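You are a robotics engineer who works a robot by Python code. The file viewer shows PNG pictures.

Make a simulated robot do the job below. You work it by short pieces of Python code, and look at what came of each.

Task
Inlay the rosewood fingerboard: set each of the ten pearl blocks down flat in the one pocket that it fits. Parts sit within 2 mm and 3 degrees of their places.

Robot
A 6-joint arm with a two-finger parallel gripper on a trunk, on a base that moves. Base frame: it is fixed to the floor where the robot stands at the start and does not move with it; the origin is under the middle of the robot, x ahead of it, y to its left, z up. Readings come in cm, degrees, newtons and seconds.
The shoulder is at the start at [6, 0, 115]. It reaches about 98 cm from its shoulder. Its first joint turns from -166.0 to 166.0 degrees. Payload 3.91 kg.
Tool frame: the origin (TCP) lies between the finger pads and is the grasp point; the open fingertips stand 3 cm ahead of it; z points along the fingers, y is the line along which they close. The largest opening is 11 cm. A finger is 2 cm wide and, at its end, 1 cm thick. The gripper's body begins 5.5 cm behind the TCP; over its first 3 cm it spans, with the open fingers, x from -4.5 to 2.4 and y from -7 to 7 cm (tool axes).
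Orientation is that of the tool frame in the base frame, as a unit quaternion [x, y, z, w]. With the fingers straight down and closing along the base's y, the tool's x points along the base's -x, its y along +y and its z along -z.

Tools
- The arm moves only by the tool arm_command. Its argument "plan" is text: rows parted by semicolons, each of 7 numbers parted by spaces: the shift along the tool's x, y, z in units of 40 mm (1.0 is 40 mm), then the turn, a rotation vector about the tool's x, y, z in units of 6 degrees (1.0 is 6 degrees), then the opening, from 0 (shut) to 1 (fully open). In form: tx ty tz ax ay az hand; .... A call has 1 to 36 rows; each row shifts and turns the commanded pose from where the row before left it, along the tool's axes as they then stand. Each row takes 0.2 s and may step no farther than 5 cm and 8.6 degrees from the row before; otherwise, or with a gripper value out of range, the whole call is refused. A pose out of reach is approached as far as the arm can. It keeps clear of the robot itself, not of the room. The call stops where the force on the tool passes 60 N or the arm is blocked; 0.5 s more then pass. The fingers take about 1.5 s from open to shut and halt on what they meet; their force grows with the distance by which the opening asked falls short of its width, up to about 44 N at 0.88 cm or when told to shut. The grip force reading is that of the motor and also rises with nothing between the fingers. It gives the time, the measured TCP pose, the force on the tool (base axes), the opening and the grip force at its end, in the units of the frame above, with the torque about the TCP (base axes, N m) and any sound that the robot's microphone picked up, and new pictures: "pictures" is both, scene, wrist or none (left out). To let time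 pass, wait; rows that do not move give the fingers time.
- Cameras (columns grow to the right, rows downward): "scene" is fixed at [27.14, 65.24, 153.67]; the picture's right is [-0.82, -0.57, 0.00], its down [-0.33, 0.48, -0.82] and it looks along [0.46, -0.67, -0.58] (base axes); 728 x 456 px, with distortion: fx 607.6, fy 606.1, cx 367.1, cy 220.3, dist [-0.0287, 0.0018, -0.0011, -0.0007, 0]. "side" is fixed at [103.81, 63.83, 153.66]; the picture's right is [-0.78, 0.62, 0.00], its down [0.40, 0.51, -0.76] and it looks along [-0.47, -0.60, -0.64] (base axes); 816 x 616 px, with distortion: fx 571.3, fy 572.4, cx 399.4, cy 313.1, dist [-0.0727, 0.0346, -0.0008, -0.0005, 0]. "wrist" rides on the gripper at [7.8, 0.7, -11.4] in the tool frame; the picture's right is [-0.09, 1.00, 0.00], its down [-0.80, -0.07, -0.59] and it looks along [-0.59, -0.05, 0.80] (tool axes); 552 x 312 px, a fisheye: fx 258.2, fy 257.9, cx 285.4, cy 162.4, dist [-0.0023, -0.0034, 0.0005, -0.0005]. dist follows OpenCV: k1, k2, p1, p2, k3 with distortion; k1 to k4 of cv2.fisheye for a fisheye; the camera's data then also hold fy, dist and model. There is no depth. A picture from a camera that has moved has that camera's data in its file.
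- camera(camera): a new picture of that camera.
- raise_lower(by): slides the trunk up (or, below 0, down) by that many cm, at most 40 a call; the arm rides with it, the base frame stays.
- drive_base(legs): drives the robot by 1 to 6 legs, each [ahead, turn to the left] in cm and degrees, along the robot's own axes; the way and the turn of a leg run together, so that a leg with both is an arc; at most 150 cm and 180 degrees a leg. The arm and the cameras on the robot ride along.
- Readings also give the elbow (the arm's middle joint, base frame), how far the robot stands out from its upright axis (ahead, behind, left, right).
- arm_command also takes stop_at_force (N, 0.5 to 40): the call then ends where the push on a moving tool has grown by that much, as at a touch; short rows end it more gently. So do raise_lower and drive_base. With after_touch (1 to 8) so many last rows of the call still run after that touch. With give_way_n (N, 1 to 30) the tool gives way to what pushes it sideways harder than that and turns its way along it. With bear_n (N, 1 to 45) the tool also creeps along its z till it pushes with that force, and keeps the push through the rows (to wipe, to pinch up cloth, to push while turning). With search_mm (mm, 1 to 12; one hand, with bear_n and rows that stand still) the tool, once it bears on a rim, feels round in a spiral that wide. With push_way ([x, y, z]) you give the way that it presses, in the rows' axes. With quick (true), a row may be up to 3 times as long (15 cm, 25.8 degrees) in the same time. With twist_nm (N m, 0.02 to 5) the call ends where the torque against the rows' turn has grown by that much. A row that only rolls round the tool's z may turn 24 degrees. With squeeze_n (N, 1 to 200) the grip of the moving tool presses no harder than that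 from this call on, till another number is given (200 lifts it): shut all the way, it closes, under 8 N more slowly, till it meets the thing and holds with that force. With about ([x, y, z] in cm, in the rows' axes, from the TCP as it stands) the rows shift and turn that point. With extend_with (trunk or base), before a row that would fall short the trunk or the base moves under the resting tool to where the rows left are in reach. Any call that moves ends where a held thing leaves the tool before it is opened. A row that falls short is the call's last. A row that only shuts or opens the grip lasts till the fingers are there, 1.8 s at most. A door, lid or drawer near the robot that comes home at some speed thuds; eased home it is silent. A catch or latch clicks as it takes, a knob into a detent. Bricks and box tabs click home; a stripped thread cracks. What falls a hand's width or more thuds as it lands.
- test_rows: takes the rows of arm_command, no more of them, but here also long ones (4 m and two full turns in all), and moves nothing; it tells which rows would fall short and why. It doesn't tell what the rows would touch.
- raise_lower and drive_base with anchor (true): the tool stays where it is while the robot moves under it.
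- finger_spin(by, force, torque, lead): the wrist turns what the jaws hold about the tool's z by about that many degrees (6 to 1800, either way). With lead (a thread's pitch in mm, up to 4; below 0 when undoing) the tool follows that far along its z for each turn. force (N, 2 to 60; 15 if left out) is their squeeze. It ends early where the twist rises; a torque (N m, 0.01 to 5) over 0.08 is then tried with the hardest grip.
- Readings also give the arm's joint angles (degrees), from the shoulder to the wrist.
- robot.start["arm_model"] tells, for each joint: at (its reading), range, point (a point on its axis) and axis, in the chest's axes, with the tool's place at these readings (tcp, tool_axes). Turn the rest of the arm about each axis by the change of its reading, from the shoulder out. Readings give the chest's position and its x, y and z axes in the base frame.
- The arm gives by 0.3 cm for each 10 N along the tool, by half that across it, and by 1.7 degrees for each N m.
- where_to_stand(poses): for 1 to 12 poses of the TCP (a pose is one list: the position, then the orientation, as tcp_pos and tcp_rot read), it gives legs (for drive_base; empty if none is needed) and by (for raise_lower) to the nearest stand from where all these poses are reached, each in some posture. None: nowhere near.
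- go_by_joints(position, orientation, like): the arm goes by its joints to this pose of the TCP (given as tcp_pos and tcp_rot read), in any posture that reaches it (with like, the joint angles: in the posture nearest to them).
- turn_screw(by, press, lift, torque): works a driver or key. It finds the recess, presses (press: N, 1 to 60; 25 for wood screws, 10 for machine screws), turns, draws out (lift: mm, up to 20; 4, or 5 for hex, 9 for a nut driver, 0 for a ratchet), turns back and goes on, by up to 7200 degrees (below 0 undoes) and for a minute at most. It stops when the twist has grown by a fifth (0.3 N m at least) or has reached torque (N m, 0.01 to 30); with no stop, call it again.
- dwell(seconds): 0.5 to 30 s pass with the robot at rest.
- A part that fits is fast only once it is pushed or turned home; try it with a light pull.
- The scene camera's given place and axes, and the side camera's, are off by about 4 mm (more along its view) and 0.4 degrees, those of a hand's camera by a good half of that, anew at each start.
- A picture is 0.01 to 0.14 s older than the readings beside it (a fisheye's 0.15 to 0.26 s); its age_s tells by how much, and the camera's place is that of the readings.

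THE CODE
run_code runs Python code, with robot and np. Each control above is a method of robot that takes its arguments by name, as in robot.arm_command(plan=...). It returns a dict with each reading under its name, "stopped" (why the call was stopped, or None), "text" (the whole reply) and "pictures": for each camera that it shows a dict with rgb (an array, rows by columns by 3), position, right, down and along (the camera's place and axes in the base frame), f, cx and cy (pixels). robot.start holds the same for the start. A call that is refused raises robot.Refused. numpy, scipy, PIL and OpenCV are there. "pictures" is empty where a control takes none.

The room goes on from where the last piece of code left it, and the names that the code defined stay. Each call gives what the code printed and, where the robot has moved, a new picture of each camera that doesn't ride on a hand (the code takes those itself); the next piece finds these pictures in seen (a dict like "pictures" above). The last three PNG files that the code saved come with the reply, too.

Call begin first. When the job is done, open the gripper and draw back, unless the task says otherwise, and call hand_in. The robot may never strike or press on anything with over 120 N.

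Request:
begin()

```text
The code runs in /workdir/runs/start0.
clock: 0.0
tcp_pos: [42.66, -4.8, 122.99]
tcp_rot: [0.0, 1.0, 0.0, 0.001]
contact_force: [-1.4, 0.5, 0.3]
wrist_torque: [-0.03, 0.02, 0.01]
grip_width: 11.0
finger_force: 0.2
joint angles: [7.5, -3.0, 0.0, 117.2, 0.0, 65.9, -7.5]
elbow: [7.76, -0.34, 155.34]
trunk travel left (down, up): [-57.5, 3.5]
robot x, y, heading: [-0.19, -0.2, 0.1]
stands out: [47.2, 26.0, 26.3, 26.3]
chest position: [-0.04, -0.05, 115.06]
chest axes: [[1.0, 0.0, 0.0], [0.0, 1.0, 0.0], [0.0, 0.0, 1.0]]
at 0 s; pictures: scene, side
```

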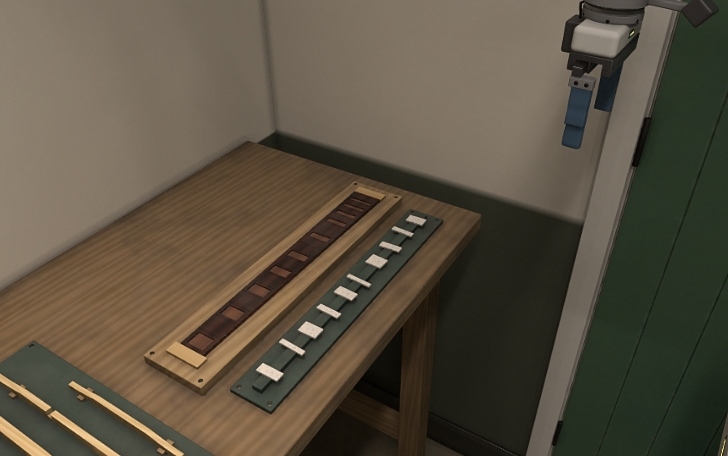

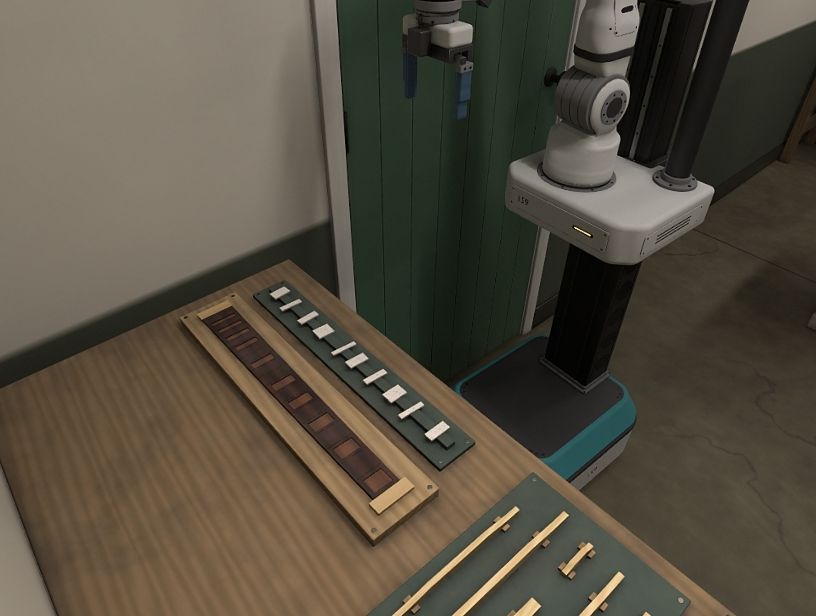

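```python
import cv2, json, time
from PIL import Image
print(robot.start.keys())
for k,v in robot.start.items():
    if k!='pictures': print(k, v)
for k,v in robot.start['pictures'].items():
    print(k, {a:b for a,b in v.items() if a!='rgb'})
print([m for m in dir(robot) if not m.startswith('_')])
P=robot.start['pictures']
Image.fromarray(P['scene']['rgb'][160:430,130:490]).resize((1440,1080),Image.BICUBIC).save('a.png')
Image.fromarray(P['side']['rgb'][260:560,160:500]).resize((1360,1200),Image.BICUBIC).save('b.png')
```

```text
dict_keys(['stopped', 'text', 'clock', 'tcp_pos', 'tcp_rot', 'contact_force', 'wrist_torque', 'grip_width', 'finger_force', 'joint angles', 'elbow', 'trunk travel left (down, up)', 'robot x, y, heading', 'stands out', 'chest position', 'chest axes', 'pictures', 'arm_model'])
stopped None
text clock: 0.0
tcp_pos: [42.66, -4.8, 122.99]
tcp_rot: [0.0, 1.0, 0.0, 0.001]
contact_force: [-1.4, 0.5, 0.3]
wrist_torque: [-0.03, 0.02, 0.01]
grip_width: 11.0
finger_force: 0.2
joint angles: [7.5, -3.0, 0.0, 117.2, 0.0, 65.9, -7.5]
elbow: [7.76, -0.34, 155.34]
trunk travel left (down, up): [-57.5, 3.5]
robot x, y, heading: [-0.19, -0.2, 0.1]
stands out: [47.2, 26.0, 26.3, 26.3]
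chest position: [-0.04, -0.05, 115.06]
chest axes: [[1.0, 0.0, 0.0], [0.0, 1.0, 0.0], [0.0, 0.0, 1.0]]
clock 0.0
tcp_pos [42.66, -4.8, 122.99]
tcp_rot [0.0, 1.0, 0.0, 0.001]
contact_force [-1.4, 0.5, 0.3]
wrist_torque [-0.03, 0.02, 0.01]
grip_width 11.0
finger_force 0.2
joint angles [7.5, -3.0, 0.0, 117.2, 0.0, 65.9, -7.5]
elbow [7.76, -0.34, 155.34]
trunk travel left (down, up) [-57.5, 3.5]
robot x, y, heading [-0.19, -0.2, 0.1]
stands out [47.2, 26.0, 26.3, 26.3]
chest position [-0.04, -0.05, 115.06]
chest axes [[1.0, 0.0, 0.0], [0.0, 1.0, 0.0], [0.0, 0.0, 1.0]]
arm_model {'at': [7.54, -3.02, 0.0, 117.15, -0.01, 65.85, -7.51], 'range': [[-164.0, 164.0], [-84.0, 118.0], [0.0, 0.0], [2.0, 147.0], [-164.0, 164.0], [-115.0, 115.0], [-172.0, 172.0]], 'point': [[6.0, 0.0, -15.98], [5.99, 0.0, 0.02], [5.37, 0.08, 12.0], [7.65, -0.22, 40.16], [19.89, -1.84, 38.77], [42.65, -4.85, 28.48], [42.65, -4.85, 21.48]], 'axis': [[0.0, 0.0, -1.0], [0.1311, 0.9914, 0.0], [0.0, 0.0, 0.0], [0.1311, 0.9914, 0.0], [0.9047, -0.1197, -0.4089], [0.1311, 0.9914, -0.0002], [0.0002, -0.0002, -1.0]], 'slides': [False, False, False, False, False, False, False], 'tcp': [42.66, -4.86, 7.98], 'tool_axes': [[-1.0, 0.0003, -0.0002], [0.0003, 1.0, -0.0002], [0.0002, -0.0002, -1.0]]}
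scene {'position': array([ 27.14,  65.24, 153.67]), 'right': array([-0.825 , -0.5651,  0.    ]), 'down': array([-0.3271,  0.4777, -0.8154]), 'along': array([ 0.4607, -0.6727, -0.5789]), 'f': 607.6, 'cx': 367.1, 'cy': 220.3, 'fy': 606.1, 'dist': array([-0.0287,  0.0018, -0.0011, -0.0007,  0.    ]), 'model': 'radial', 'age_s': 0.107}
wrist {'position': array([ 34.86,  -4.14, 134.54]), 'right': array([ 8.780e-02,  9.961e-01, -3.000e-04]), 'down': array([ 0.8003, -0.0703,  0.5955]), 'along': array([ 0.5932, -0.0525, -0.8033]), 'f': 258.2, 'cx': 285.4, 'cy': 162.4, 'fy': 257.9, 'dist': array([-0.0023, -0.0034,  0.0005, -0.0005]), 'model': 'fisheye', 'age_s': 0.189}
side {'position': array([103.81,  63.83, 153.66]), 'right': array([-0.7838,  0.621 ,  0.    ]), 'down': array([ 0.4005,  0.5055, -0.7643]), 'along': array([-0.4746, -0.599 , -0.6449]), 'f': 571.3, 'cx': 399.4, 'cy': 313.1, 'fy': 572.4, 'dist': array([-0.0727,  0.0346, -0.0008, -0.0005,  0.    ]), 'model': 'radial', 'age_s': 0.099}
['Refused', 'start']
at 0 s; pictures: a.png, b.png
```

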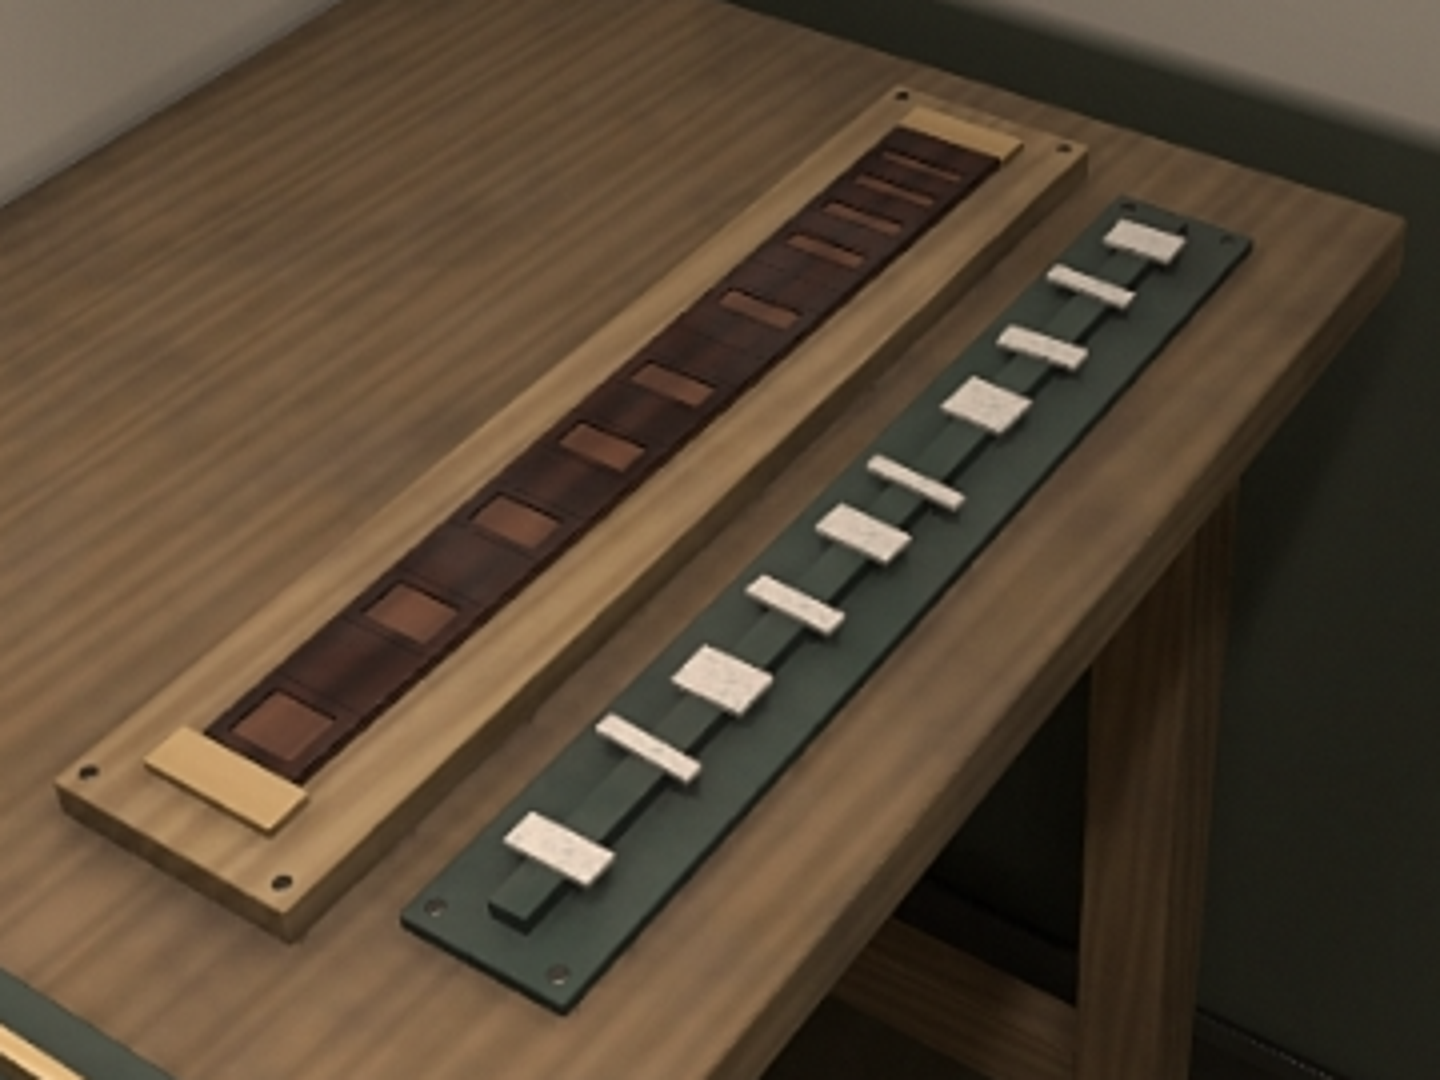

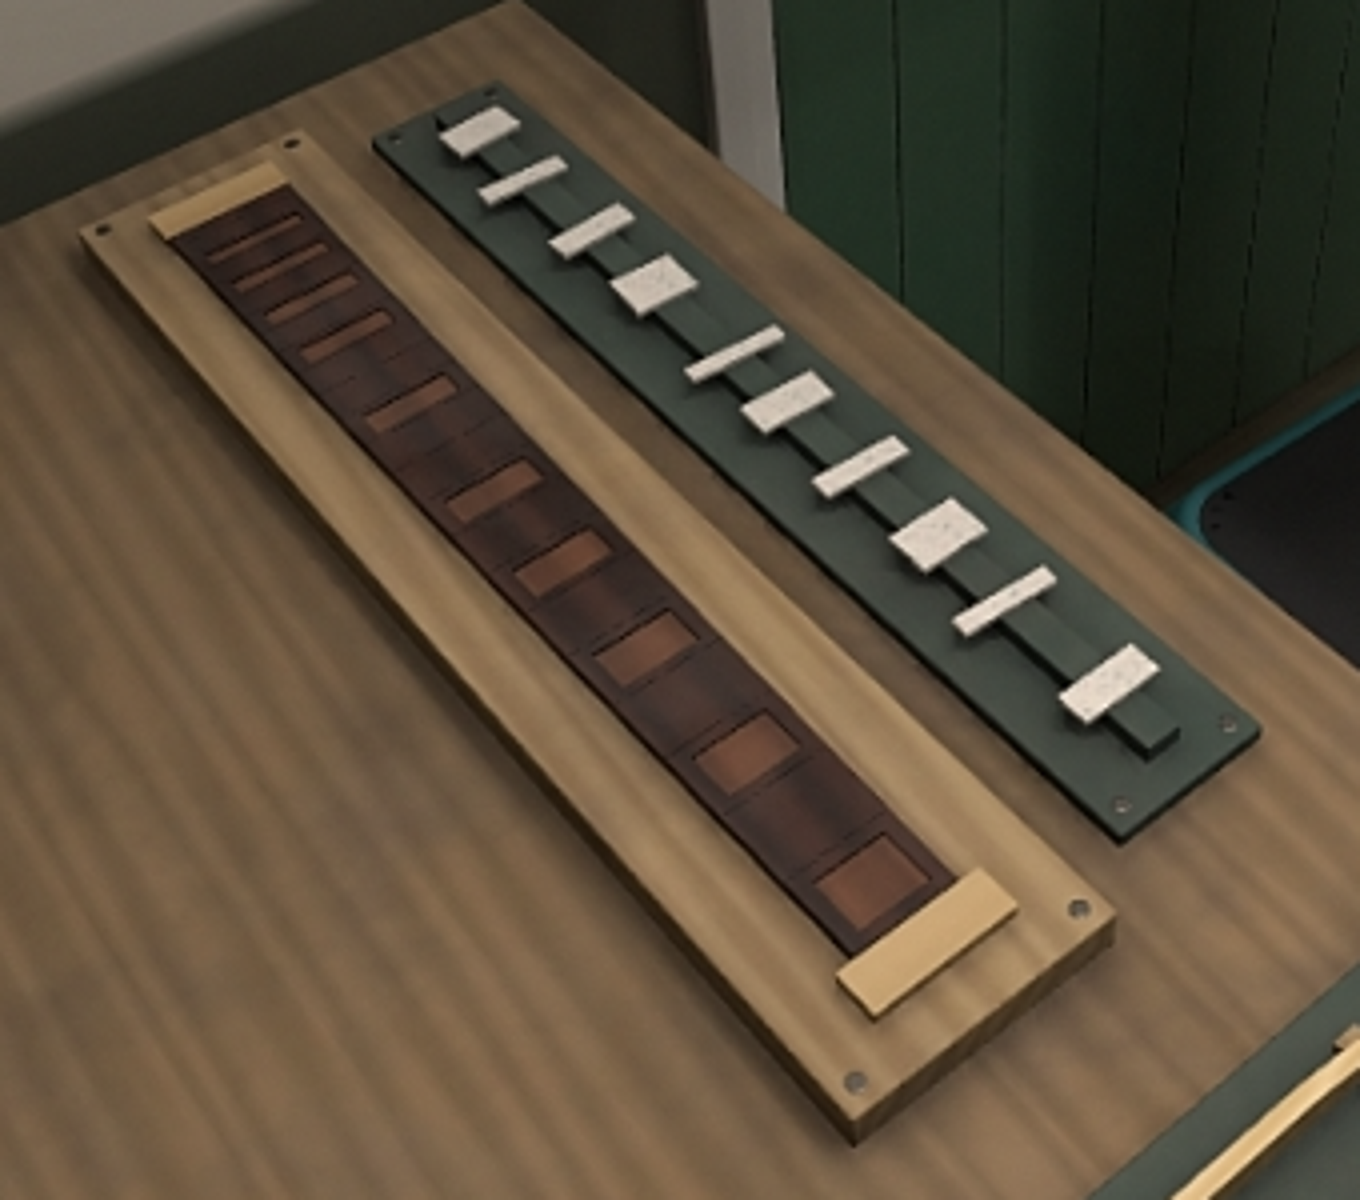

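```python
from scipy.spatial.transform import Rotation as Rot
from scipy.optimize import least_squares
def camR(c):
    R=np.array([c['right'],c['down'],c['along']],float)
    U,S,Vt=np.linalg.svd(R); return U@Vt
def Kof(c): return np.array([[c['f'],0,c['cx']],[0,c.get('fy',c['f']),c['cy']],[0,0,1.]])
def proj(c,X):
    X=np.atleast_2d(np.array(X,float))
    Y=(X-np.array(c['position']))@camR(c).T
    d=c['dist']
    if c['model']=='fisheye':
        r=np.hypot(Y[:,0],Y[:,1]); th=np.arctan2(r,Y[:,2])
        td=th*(1+d[0]*th**2+d[1]*th**4+d[2]*th**6+d[3]*th**8)
        s=td/np.maximum(r,1e-12)
        x=Y[:,0]*s;y=Y[:,1]*s
    else:
        a=Y[:,0]/Y[:,2];b=Y[:,1]/Y[:,2];r2=a*a+b*b
        k=1+d[0]*r2+d[1]*r2**2+d[4]*r2**3
        x=a*k+2*d[2]*a*b+d[3]*(r2+2*a*a); y=b*k+d[2]*(r2+2*b*b)+2*d[3]*a*b
    return np.stack([c['f']*x+c['cx'],c['fy']*y+c['cy']],1)
def rays(c,uv):
    uv=np.atleast_2d(np.array(uv,float)).reshape(-1,1,2)
    if c['model']=='fisheye':
        n=cv2.fisheye.undistortPoints(uv,Kof(c),np.array(c['dist'],float)).reshape(-1,2)
    else:
        n=cv2.undistortPoints(uv,Kof(c),np.array(c['dist'],float)).reshape(-1,2)
    v=np.c_[n,np.ones(len(n))]@camR(c)
    return v/np.linalg.norm(v,axis=1,keepdims=True)
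def onz(c,uv,z):
    v=rays(c,uv);p=np.array(c['position'])
    return p+v*((z-p[2])/v[:,2])[:,None]
def tri(obs):
    A=np.zeros((3,3));b=np.zeros(3)
    for c,uv in obs:
        v=rays(c,uv)[0];M=np.eye(3)-np.outer(v,v);A+=M;b+=M@np.array(c['position'])
    X=np.linalg.solve(A,b)
    return X,[np.round(proj(c,X)[0]-np.array(uv),1) for c,uv in obs]
def A_(u,v): return (130+(u+.5)/4-.5,160+(v+.5)/4-.5)
def B_(u,v): return (160+(u+.5)/4-.5,260+(v+.5)/4-.5)
pts={'jig screw near far':((89,772),(855,1082)),'jig screw near near':((282,882),(1078,908)),
'jig screw right far':((902,96),(103,230)),'jig screw right near':((1064,148),(292,144)),
'rack s1':((435,907),(1121,805)),'rack s2':((558,974),(1228,724)),'rack s3':((1129,206),(394,137)),'rack s4':((1227,239),(491,92)),
'blk0':((559,848),(1109,683)),'blk9':((1144,241),(480,130)),'pk0':((284,725),(872,882)),'pk9':((922,166),(254,238)),'table corner':((1405,217),(515,-2))}
for k,(a,b) in pts.items():
    X,e=tri([(P['scene'],A_(*a)),(P['side'],B_(*b))]);print(k,X.round(2),e)
Image.fromarray(P['wrist']['rgb']).resize((1104,624),Image.BICUBIC).save('a.png')
```

```text
jig screw near far [84.47 34.42 90.01] [array([ 0.1, -0.1]), array([0.1, 0.2])]
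jig screw near near [75.31 33.99 90.03] [array([ 0.1, -0.1]), array([0. , 0.1])]
jig screw right far [ 86.66 -17.41  90.14] [array([-0.2,  0.5]), array([-0.3, -0.6])]
jig screw right near [ 77.52 -17.84  90.16] [array([-0.3,  0.8]), array([-0.4, -0.8])]
rack s1 [71.11 31.34 88.99] [array([-0.1,  0.1]), array([-0. , -0.1])]
rack s2 [65.92 31.08 88.95] [array([-0.2,  0.3]), array([-0.2, -0.3])]
rack s3 [ 73.17 -16.68  89.14] [array([-0.3,  0.8]), array([-0.3, -0.8])]
rack s4 [ 68.01 -16.8   89.23] [array([-0.3,  0.8]), array([-0.3, -0.8])]
blk0 [68.65 27.82 90.14] [array([-0.2,  0.3]), array([-0.2, -0.3])]
blk9 [ 70.39 -13.3   90.25] [array([-0.3,  0.7]), array([-0.3, -0.7])]
pk0 [80.07 29.36 90.55] [array([-0.1,  0.2]), array([-0.1, -0.2])]
pk9 [ 81.86 -12.28  90.6 ] [array([-0.2,  0.5]), array([-0.3, -0.6])]
table corner [ 62.57 -24.33  88.2 ] [array([-0.4,  1.2]), array([-0.4, -1.1])]
at 0 s; pictures: a.png
```

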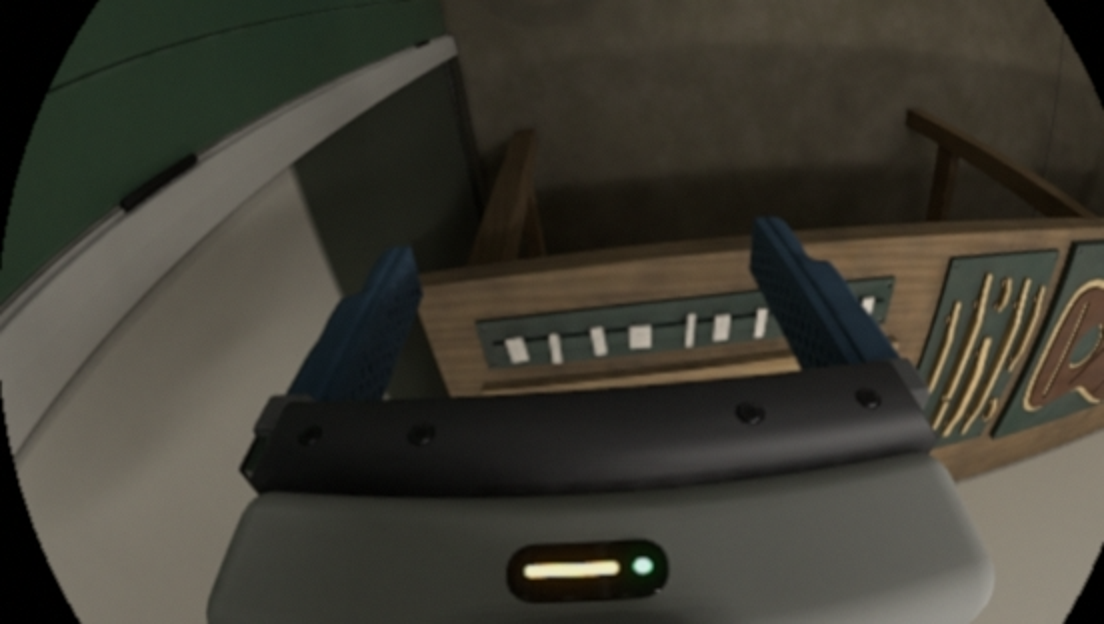

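```python
for k,(a,b) in {'hinge':((643,141),(346,130)),'wall corner/dado at frame':((583,222),(331,220))}.items():
    X,e=tri([(P['scene'],a),(P['side'],b)]);print(k,X.round(2),e)
print('floor pts',onz(P['side'],[(527,333),(660,212),(782,160)],0).round(1))
print('base pts',onz(P['side'],[(455,388),(545,336),(636,418),(570,478)],25).round(1))
def Rtool(yaw):  # fingers down; yaw about base z
    return Rot.from_euler('z',yaw,degrees=True)*Rot.from_quat([0,1,0,0])
poses=[[x,y,z]+list(Rtool(yw).as_quat()) for (x,y,z) in [(80,29.4,94),(82,-12.3,94),(68.6,27.8,93),(70.4,-13.3,93),(80,29.4,104),(70,0,104)] for yw in (-87.5,2.5)]
print(robot.where_to_stand(poses=poses))
```

```text
hinge [ 39.93 -35.16 105.78] [array([-0.5,  1.2]), array([-0.3, -1. ])]
wall corner/dado at frame [ 46.07 -34.35  86.72] [array([-1. ,  2.6]), array([-0.8, -2.2])]
floor pts [[ -41.8  -37.3    0. ]
 [-171.5  -57.7    0. ]
 [-294.4  -45.5    0. ]]
base pts [[ 17.7 -17.7  25. ]
 [-21.7 -16.1  25. ]
 [-15.4  24.   25. ]
 [ 15.6  24.8  25. ]]
{'stopped': None, 'text': 'legs: [[22.5, 0.0]]\nby: 0.0', 'legs': [[22.5, 0.0]], 'by': 0.0, 'pictures': {}}
at 0 s; pictures: scene, side
```

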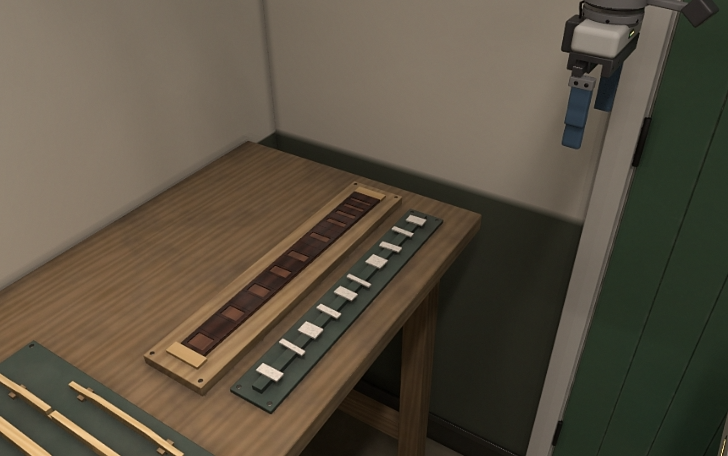

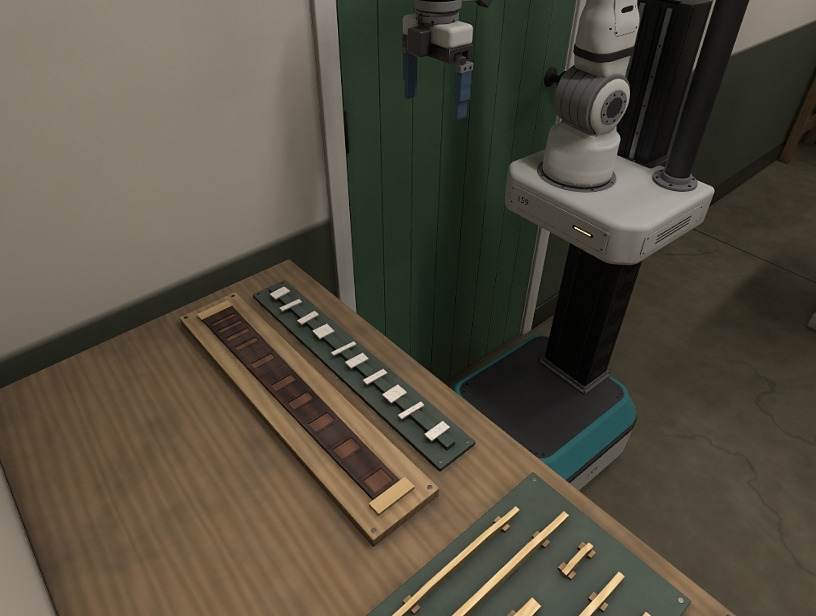

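```python
r=robot.drive_base(legs=[[22.5,0]])
print(r['text'])
```

```text
clock: 1.9
tcp_pos: [65.28, -4.79, 122.84]
tcp_rot: [0.0, 1.0, 0.0, 0.001]
contact_force: [0.2, -0.6, 0.2]
wrist_torque: [-0.02, 0.07, -0.01]
grip_width: 11.0
finger_force: 0.1
joint angles: [7.5, -3.0, 0.0, 117.1, 0.0, 65.9, -7.5]
elbow: [29.99, -0.22, 155.08]
trunk travel left (down, up): [-57.5, 3.5]
robot x, y, heading: [22.5, -0.1, 0.1]
stands out: [47.4, 26.0, 26.3, 26.3]
chest position: [22.52, 0.02, 114.96]
chest axes: [[1.0, 0.0, -0.0013], [0.0, 1.0, 0.0], [0.0013, 0.0, 1.0]]
at 2 s; pictures: scene, side
```

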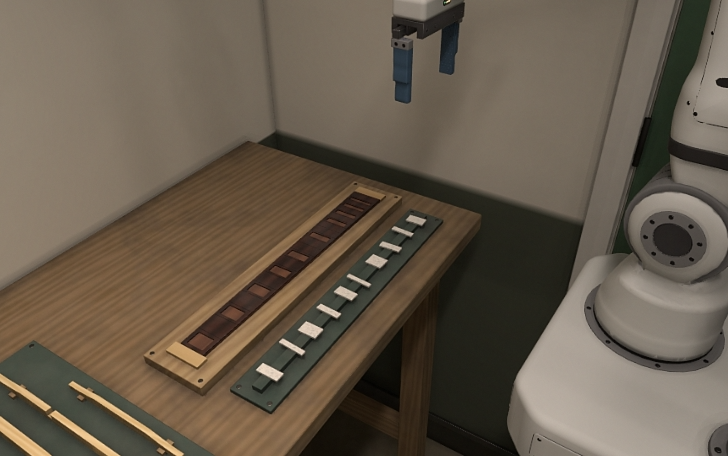

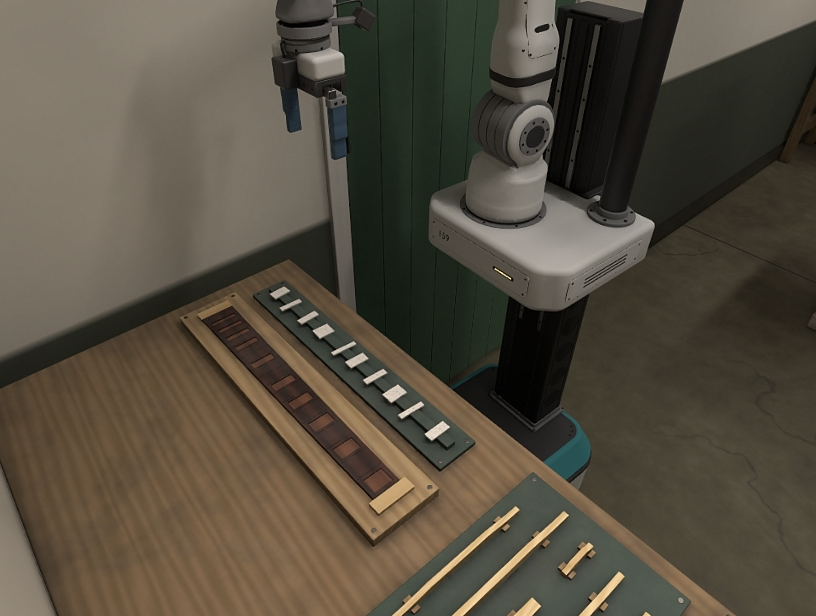

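```python
S={'r':r,'g':1.0}
S['p']=np.array(r['tcp_pos'],float); S['R']=Rot.from_quat(r['tcp_rot'])   # commanded pose, as tracked
def rows_to(p0,R0,p1,R1,g,step=3.0,astep=7.0,n=None):
    d=np.array(p1,float)-p0; rv=(R0.inv()*R1).as_rotvec()
    if n is None: n=int(max(1,np.ceil(np.linalg.norm(d)/step),np.ceil(np.degrees(np.linalg.norm(rv))/astep)))
    out=[];R=R0
    for i in range(n):
        t=R.inv().apply(d/n)/4.0; a=np.degrees(rv/n)/6
        out.append(list(t)+list(a)+[g]); R=R*Rot.from_rotvec(rv/n)
    return out
def plan(rows): return '; '.join(' '.join('%.5f'%v for v in row) for row in rows)
def brief(r):
    R=Rot.from_quat(r['tcp_rot']); e=(R*Rtool(0).inv()).as_euler('ZYX',degrees=True)
    return 't%.1f p%s ypr%s F%s T%s w%.2f ff%.1f stop:%s'%(r['clock'],r['tcp_pos'],e.round(2),r['contact_force'],r['wrist_torque'],r['grip_width'],r['finger_force'],r['stopped'])
def move(p=None,R=None,g=None,step=3.0,astep=7.0,hold=0,quiet=False,**kw):
    p=S['p'] if p is None else np.array(p,float); R=S['R'] if R is None else R; g=S['g'] if g is None else g
    rows=rows_to(S['p'],S['R'],p,R,g,step,astep)+[[0,0,0,0,0,0,g]]*hold
    r=robot.arm_command(plan=plan(rows),**kw)
    S['r']=r;S['g']=g
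    if r['stopped']: S['p']=np.array(r['tcp_pos'],float);S['R']=Rot.from_quat(r['tcp_rot'])
    else: S['p']=p.copy();S['R']=R
    if not quiet: print(brief(r))
    return r
def snap(cam='wrist'):
    return robot.camera(camera=cam)['pictures'][cam]
def show(img,name='a.png',k=2,box=None):
    if box is not None: img=img[box[1]:box[3],box[0]:box[2]]
    Image.fromarray(img).resize((img.shape[1]*k,img.shape[0]*k),Image.BICUBIC).save(name)
r=move([70,8,110],Rtool(92.5),hold=2)
print(r['text'])
r=move([74,8,101],hold=2)
print(r['text'])
x=robot.camera(camera='wrist');print(x['text'], x.keys());c=x['pictures']['wrist'];print({a:b for a,b in c.items() if a!='rgb'})
show(c['rgb'],k=3)
```

```text
t5.3 p[69.75, 7.91, 110.06] ypr[ 9.251e+01 -1.000e-02  4.900e-01] F[-0.1, -0.2, 0.4] T[0.0, 0.0, -0.01] w11.00 ff0.0 stop:None
clock: 5.3
tcp_pos: [69.75, 7.91, 110.06]
tcp_rot: [0.722, -0.691, -0.003, 0.003]
contact_force: [-0.1, -0.2, 0.4]
mean force: [0.05, 0.04, 0.23]
wrist_torque: [0.0, 0.0, -0.01]
grip_width: 11.0
finger_force: 0.0
joint angles: [-10.8, 13.1, 0.0, 120.1, 0.1, 47.3, -81.8]
elbow: [40.98, 2.31, 153.15]
joints allow a turn about the tool's z of: [250.0, -90.0]
trunk travel left (down, up): [-57.5, 3.5]
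robot x, y, heading: [22.47, -0.1, 0.1]
stands out: [54.5, 26.0, 26.3, 26.3]
chest position: [22.46, 0.0, 115.11]
chest axes: [[1.0, 0.0, 0.0], [0.0, 1.0, 0.0001], [0.0, -0.0001, 1.0]]
t6.7 p[73.88, 7.94, 100.93] ypr[ 9.243e+01 -1.000e-02  4.900e-01] F[0.5, 0.4, -0.1] T[-0.02, 0.0, 0.01] w11.00 ff0.1 stop:None
clock: 6.7
tcp_pos: [73.88, 7.94, 100.93]
tcp_rot: [0.722, -0.692, -0.003, 0.003]
contact_force: [0.5, 0.4, -0.1]
mean force: [0.11, 0.2, -0.22]
wrist_torque: [-0.02, 0.0, 0.01]
grip_width: 11.0
finger_force: 0.1
joint angles: [-9.8, 26.7, 0.0, 117.1, 0.2, 36.7, -82.7]
elbow: [49.62, 3.69, 148.9]
joints allow a turn about the tool's z of: [250.0, -90.0]
trunk travel left (down, up): [-57.5, 3.5]
robot x, y, heading: [22.47, -0.1, 0.1]
stands out: [58.5, 26.0, 26.3, 26.3]
chest position: [22.5, 0.02, 115.1]
chest axes: [[1.0, 0.0, -0.0004], [0.0, 1.0, -0.0001], [0.0004, 0.0001, 1.0]]
taken dict_keys(['stopped', 'text', 'taken', 'pictures'])
{'position': array([ 73.58,   0.16, 112.37]), 'right': array([-0.9989,  0.0463,  0.0068]), 'down': array([0.0413, 0.803 , 0.5947]), 'along': array([ 0.0221,  0.5942, -0.8039]), 'f': 258.2, 'cx': 285.4, 'cy': 162.4, 'fy': 257.9, 'dist': array([-0.0023, -0.0034,  0.0005, -0.0005]), 'model': 'fisheye', 'age_s': 0.206}
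at 7 s; pictures: scene, side, a.png
```

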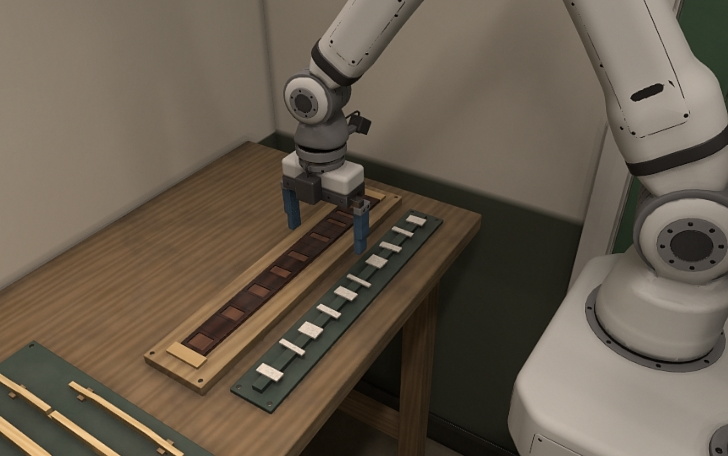

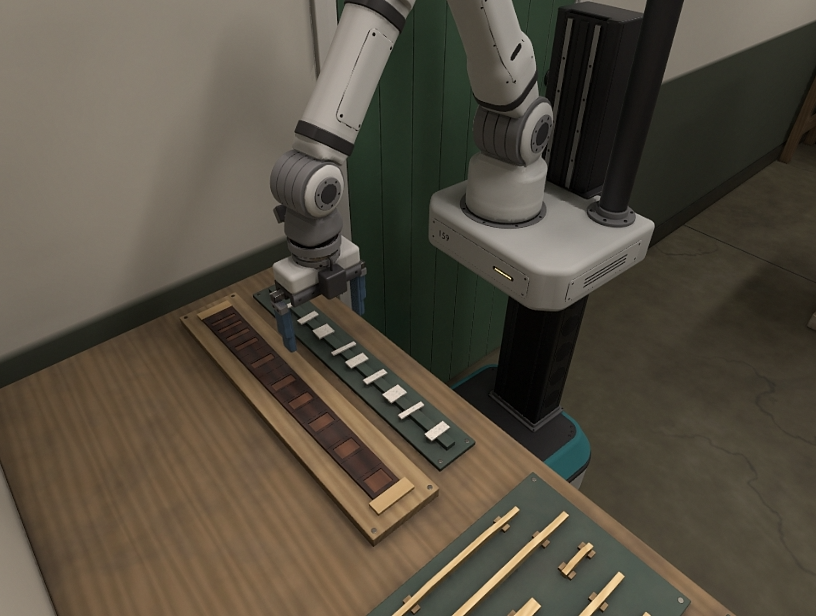

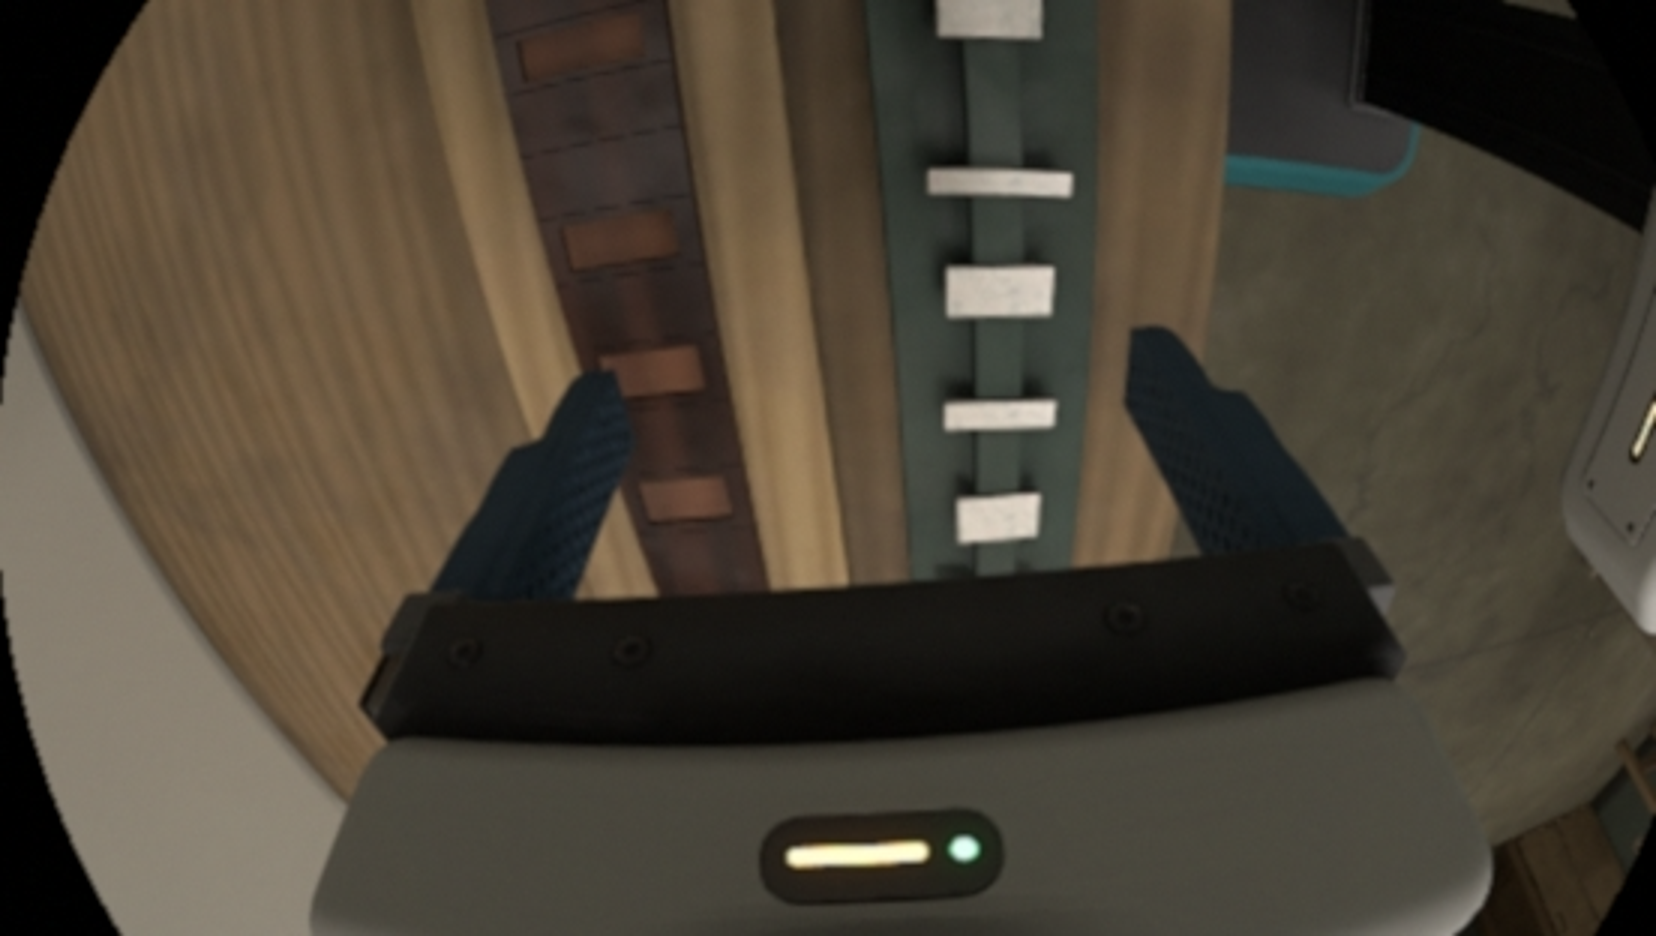

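```python
import pickle
views=[]
def look(tag='',store=True):
    r=robot.arm_command(plan=plan([[0,0,0,0,0,0,S['g']]]*2))
    c=snap(); c['tcp_pos']=np.array(r['tcp_pos']);c['tcp_rot']=np.array(r['tcp_rot']);c['tag']=tag;c['w']=r['grip_width'];c['joints']=r['joint angles'];c['cmd']=(S['p'].copy(),S['R'].as_quat())
    S['r']=r
    if store: views.append(c)
    return c
def rackx(y): return 68.52+(31.2-y)*0.043
def boardx(y): return 79.89+(34.2-y)*0.0425
for y in np.arange(-12,33,5.5):
    move([rackx(y),y,97],quiet=True); c=look('rack'); print(brief(S['r']), (c['tcp_pos']-S['p']).round(2))
for y in np.arange(32,-13,-5.5):
    move([boardx(y),y,97],quiet=True); c=look('board'); print(brief(S['r']), (c['tcp_pos']-S['p']).round(2))
def mosaic(ims,cols,name,k=1):
    h,w=ims[0].shape[:2];rows=(len(ims)+cols-1)//cols
    M=np.zeros((rows*h,cols*w,3),np.uint8)
    for i,m in enumerate(ims): M[i//cols*h:(i//cols+1)*h,i%cols*w:(i%cols+1)*w]=m
    show(M,name,k)
mosaic([v['rgb'][0:200,190:390] for v in views[:9]],3,'a.png',2)
mosaic([v['rgb'][0:200,190:390] for v in views[9:]],3,'b.png',2)
```

```text
t9.1 p[70.12, -11.96, 97.04] ypr[ 9.243e+01 -1.000e-02  4.900e-01] F[0.6, 0.4, 0.3] T[0.0, -0.03, 0.01] w11.00 ff0.0 stop:None [-0.26  0.04  0.04]
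t10.5 p[69.99, -6.58, 97.13] ypr[ 9.243e+01 -1.000e-02  4.900e-01] F[-0.7, -0.4, 0.0] T[-0.02, 0.01, -0.02] w11.00 ff0.0 stop:None [-0.15 -0.08  0.13]
t11.9 p[69.8, -1.15, 97.04] ypr[ 9.243e+01 -1.000e-02  4.900e-01] F[-0.5, 0.2, 0.0] T[-0.05, -0.02, -0.02] w11.00 ff0.1 stop:None [-0.1  -0.15  0.04]
t13.3 p[69.54, 4.51, 97.08] ypr[ 9.243e+01 -1.000e-02  4.900e-01] F[0.4, -0.2, -0.3] T[0.01, 0.03, 0.01] w11.00 ff0.1 stop:None [-0.13  0.01  0.08]
t14.7 p[69.18, 10.05, 97.09] ypr[ 9.243e+01 -1.000e-02  4.900e-01] F[-0.6, 0.0, 0.2] T[0.02, -0.04, 0.0] w11.00 ff0.2 stop:None [-0.25  0.05  0.09]
t16.1 p[68.92, 15.44, 97.04] ypr[ 9.243e+01 -1.000e-02  4.900e-01] F[-0.5, -0.6, 0.6] T[0.01, 0.0, 0.01] w11.00 ff0.1 stop:None [-0.28 -0.06  0.04]
t17.5 p[68.46, 20.97, 97.1] ypr[ 9.243e+01 -1.000e-02  4.900e-01] F[0.4, 0.0, 0.3] T[0.02, -0.04, -0.01] w11.00 ff0.0 stop:None [-0.5  -0.03  0.1 ]
t19.1 p[68.45, 26.54, 97.0] ypr[ 9.243e+01 -1.000e-02  4.900e-01] F[0.4, -0.2, -0.4] T[0.0, -0.04, -0.02] w11.00 ff0.0 stop:None [-0.27  0.04  0.  ]
t20.5 p[68.22, 31.97, 97.0] ypr[ 9.243e+01 -1.000e-02  4.900e-01] F[0.4, -0.5, -0.5] T[0.01, 0.0, 0.02] w11.00 ff0.1 stop:None [-0.27 -0.03  0.  ]
t22.3 p[79.64, 31.96, 97.03] ypr[ 9.243e+01 -1.000e-02  3.200e-01] F[0.2, -0.4, 0.3] T[-0.01, -0.01, -0.01] w11.00 ff0.0 stop:None [-0.34 -0.04  0.03]
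t23.7 p[79.99, 26.35, 96.91] ypr[ 9.243e+01 -1.000e-02  4.900e-01] F[0.4, -0.6, 0.0] T[0.02, 0.01, 0.04] w11.00 ff0.1 stop:None [-0.23 -0.15 -0.09]
t25.1 p[80.18, 20.78, 96.89] ypr[ 9.243e+01 -1.000e-02  4.900e-01] F[-0.4, 0.4, 0.0] T[0.05, -0.01, 0.0] w11.00 ff0.0 stop:None [-0.27 -0.22 -0.11]
t26.5 p[80.55, 15.29, 96.98] ypr[ 9.243e+01 -1.000e-02  4.900e-01] F[0.1, -0.6, -0.3] T[-0.03, -0.02, 0.0] w11.00 ff0.0 stop:None [-0.13 -0.21 -0.02]
t27.8 p[80.7, 9.81, 97.01] ypr[ 9.243e+01 -1.000e-02  4.900e-01] F[0.0, 0.4, 0.2] T[0.02, 0.04, 0.02] w11.00 ff0.1 stop:None [-0.22 -0.19  0.01]
t29.2 p[81.06, 4.53, 97.04] ypr[ 9.243e+01 -1.000e-02  4.900e-01] F[-0.4, 0.0, -0.8] T[-0.01, -0.01, 0.02] w11.00 ff0.1 stop:None [-0.09  0.03  0.04]
t30.7 p[81.05, -1.11, 97.02] ypr[ 9.243e+01 -1.000e-02  4.900e-01] F[-0.7, 0.0, 0.7] T[0.04, 0.01, -0.01] w11.00 ff0.1 stop:None [-0.34 -0.11  0.02]
t32.2 p[81.49, -6.51, 97.07] ypr[ 9.243e+01 -1.000e-02  4.900e-01] F[0.2, 0.1, 0.4] T[-0.01, 0.0, -0.04] w11.00 ff0.1 stop:None [-0.13 -0.01  0.07]
t33.6 p[81.65, -12.12, 97.0] ypr[ 9.243e+01 -1.000e-02  4.900e-01] F[0.4, -0.3, -0.4] T[-0.03, -0.06, 0.0] w11.00 ff0.0 stop:None [-0.2  -0.12  0.  ]
at 34 s; pictures: scene, side, a.png, b.png
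```

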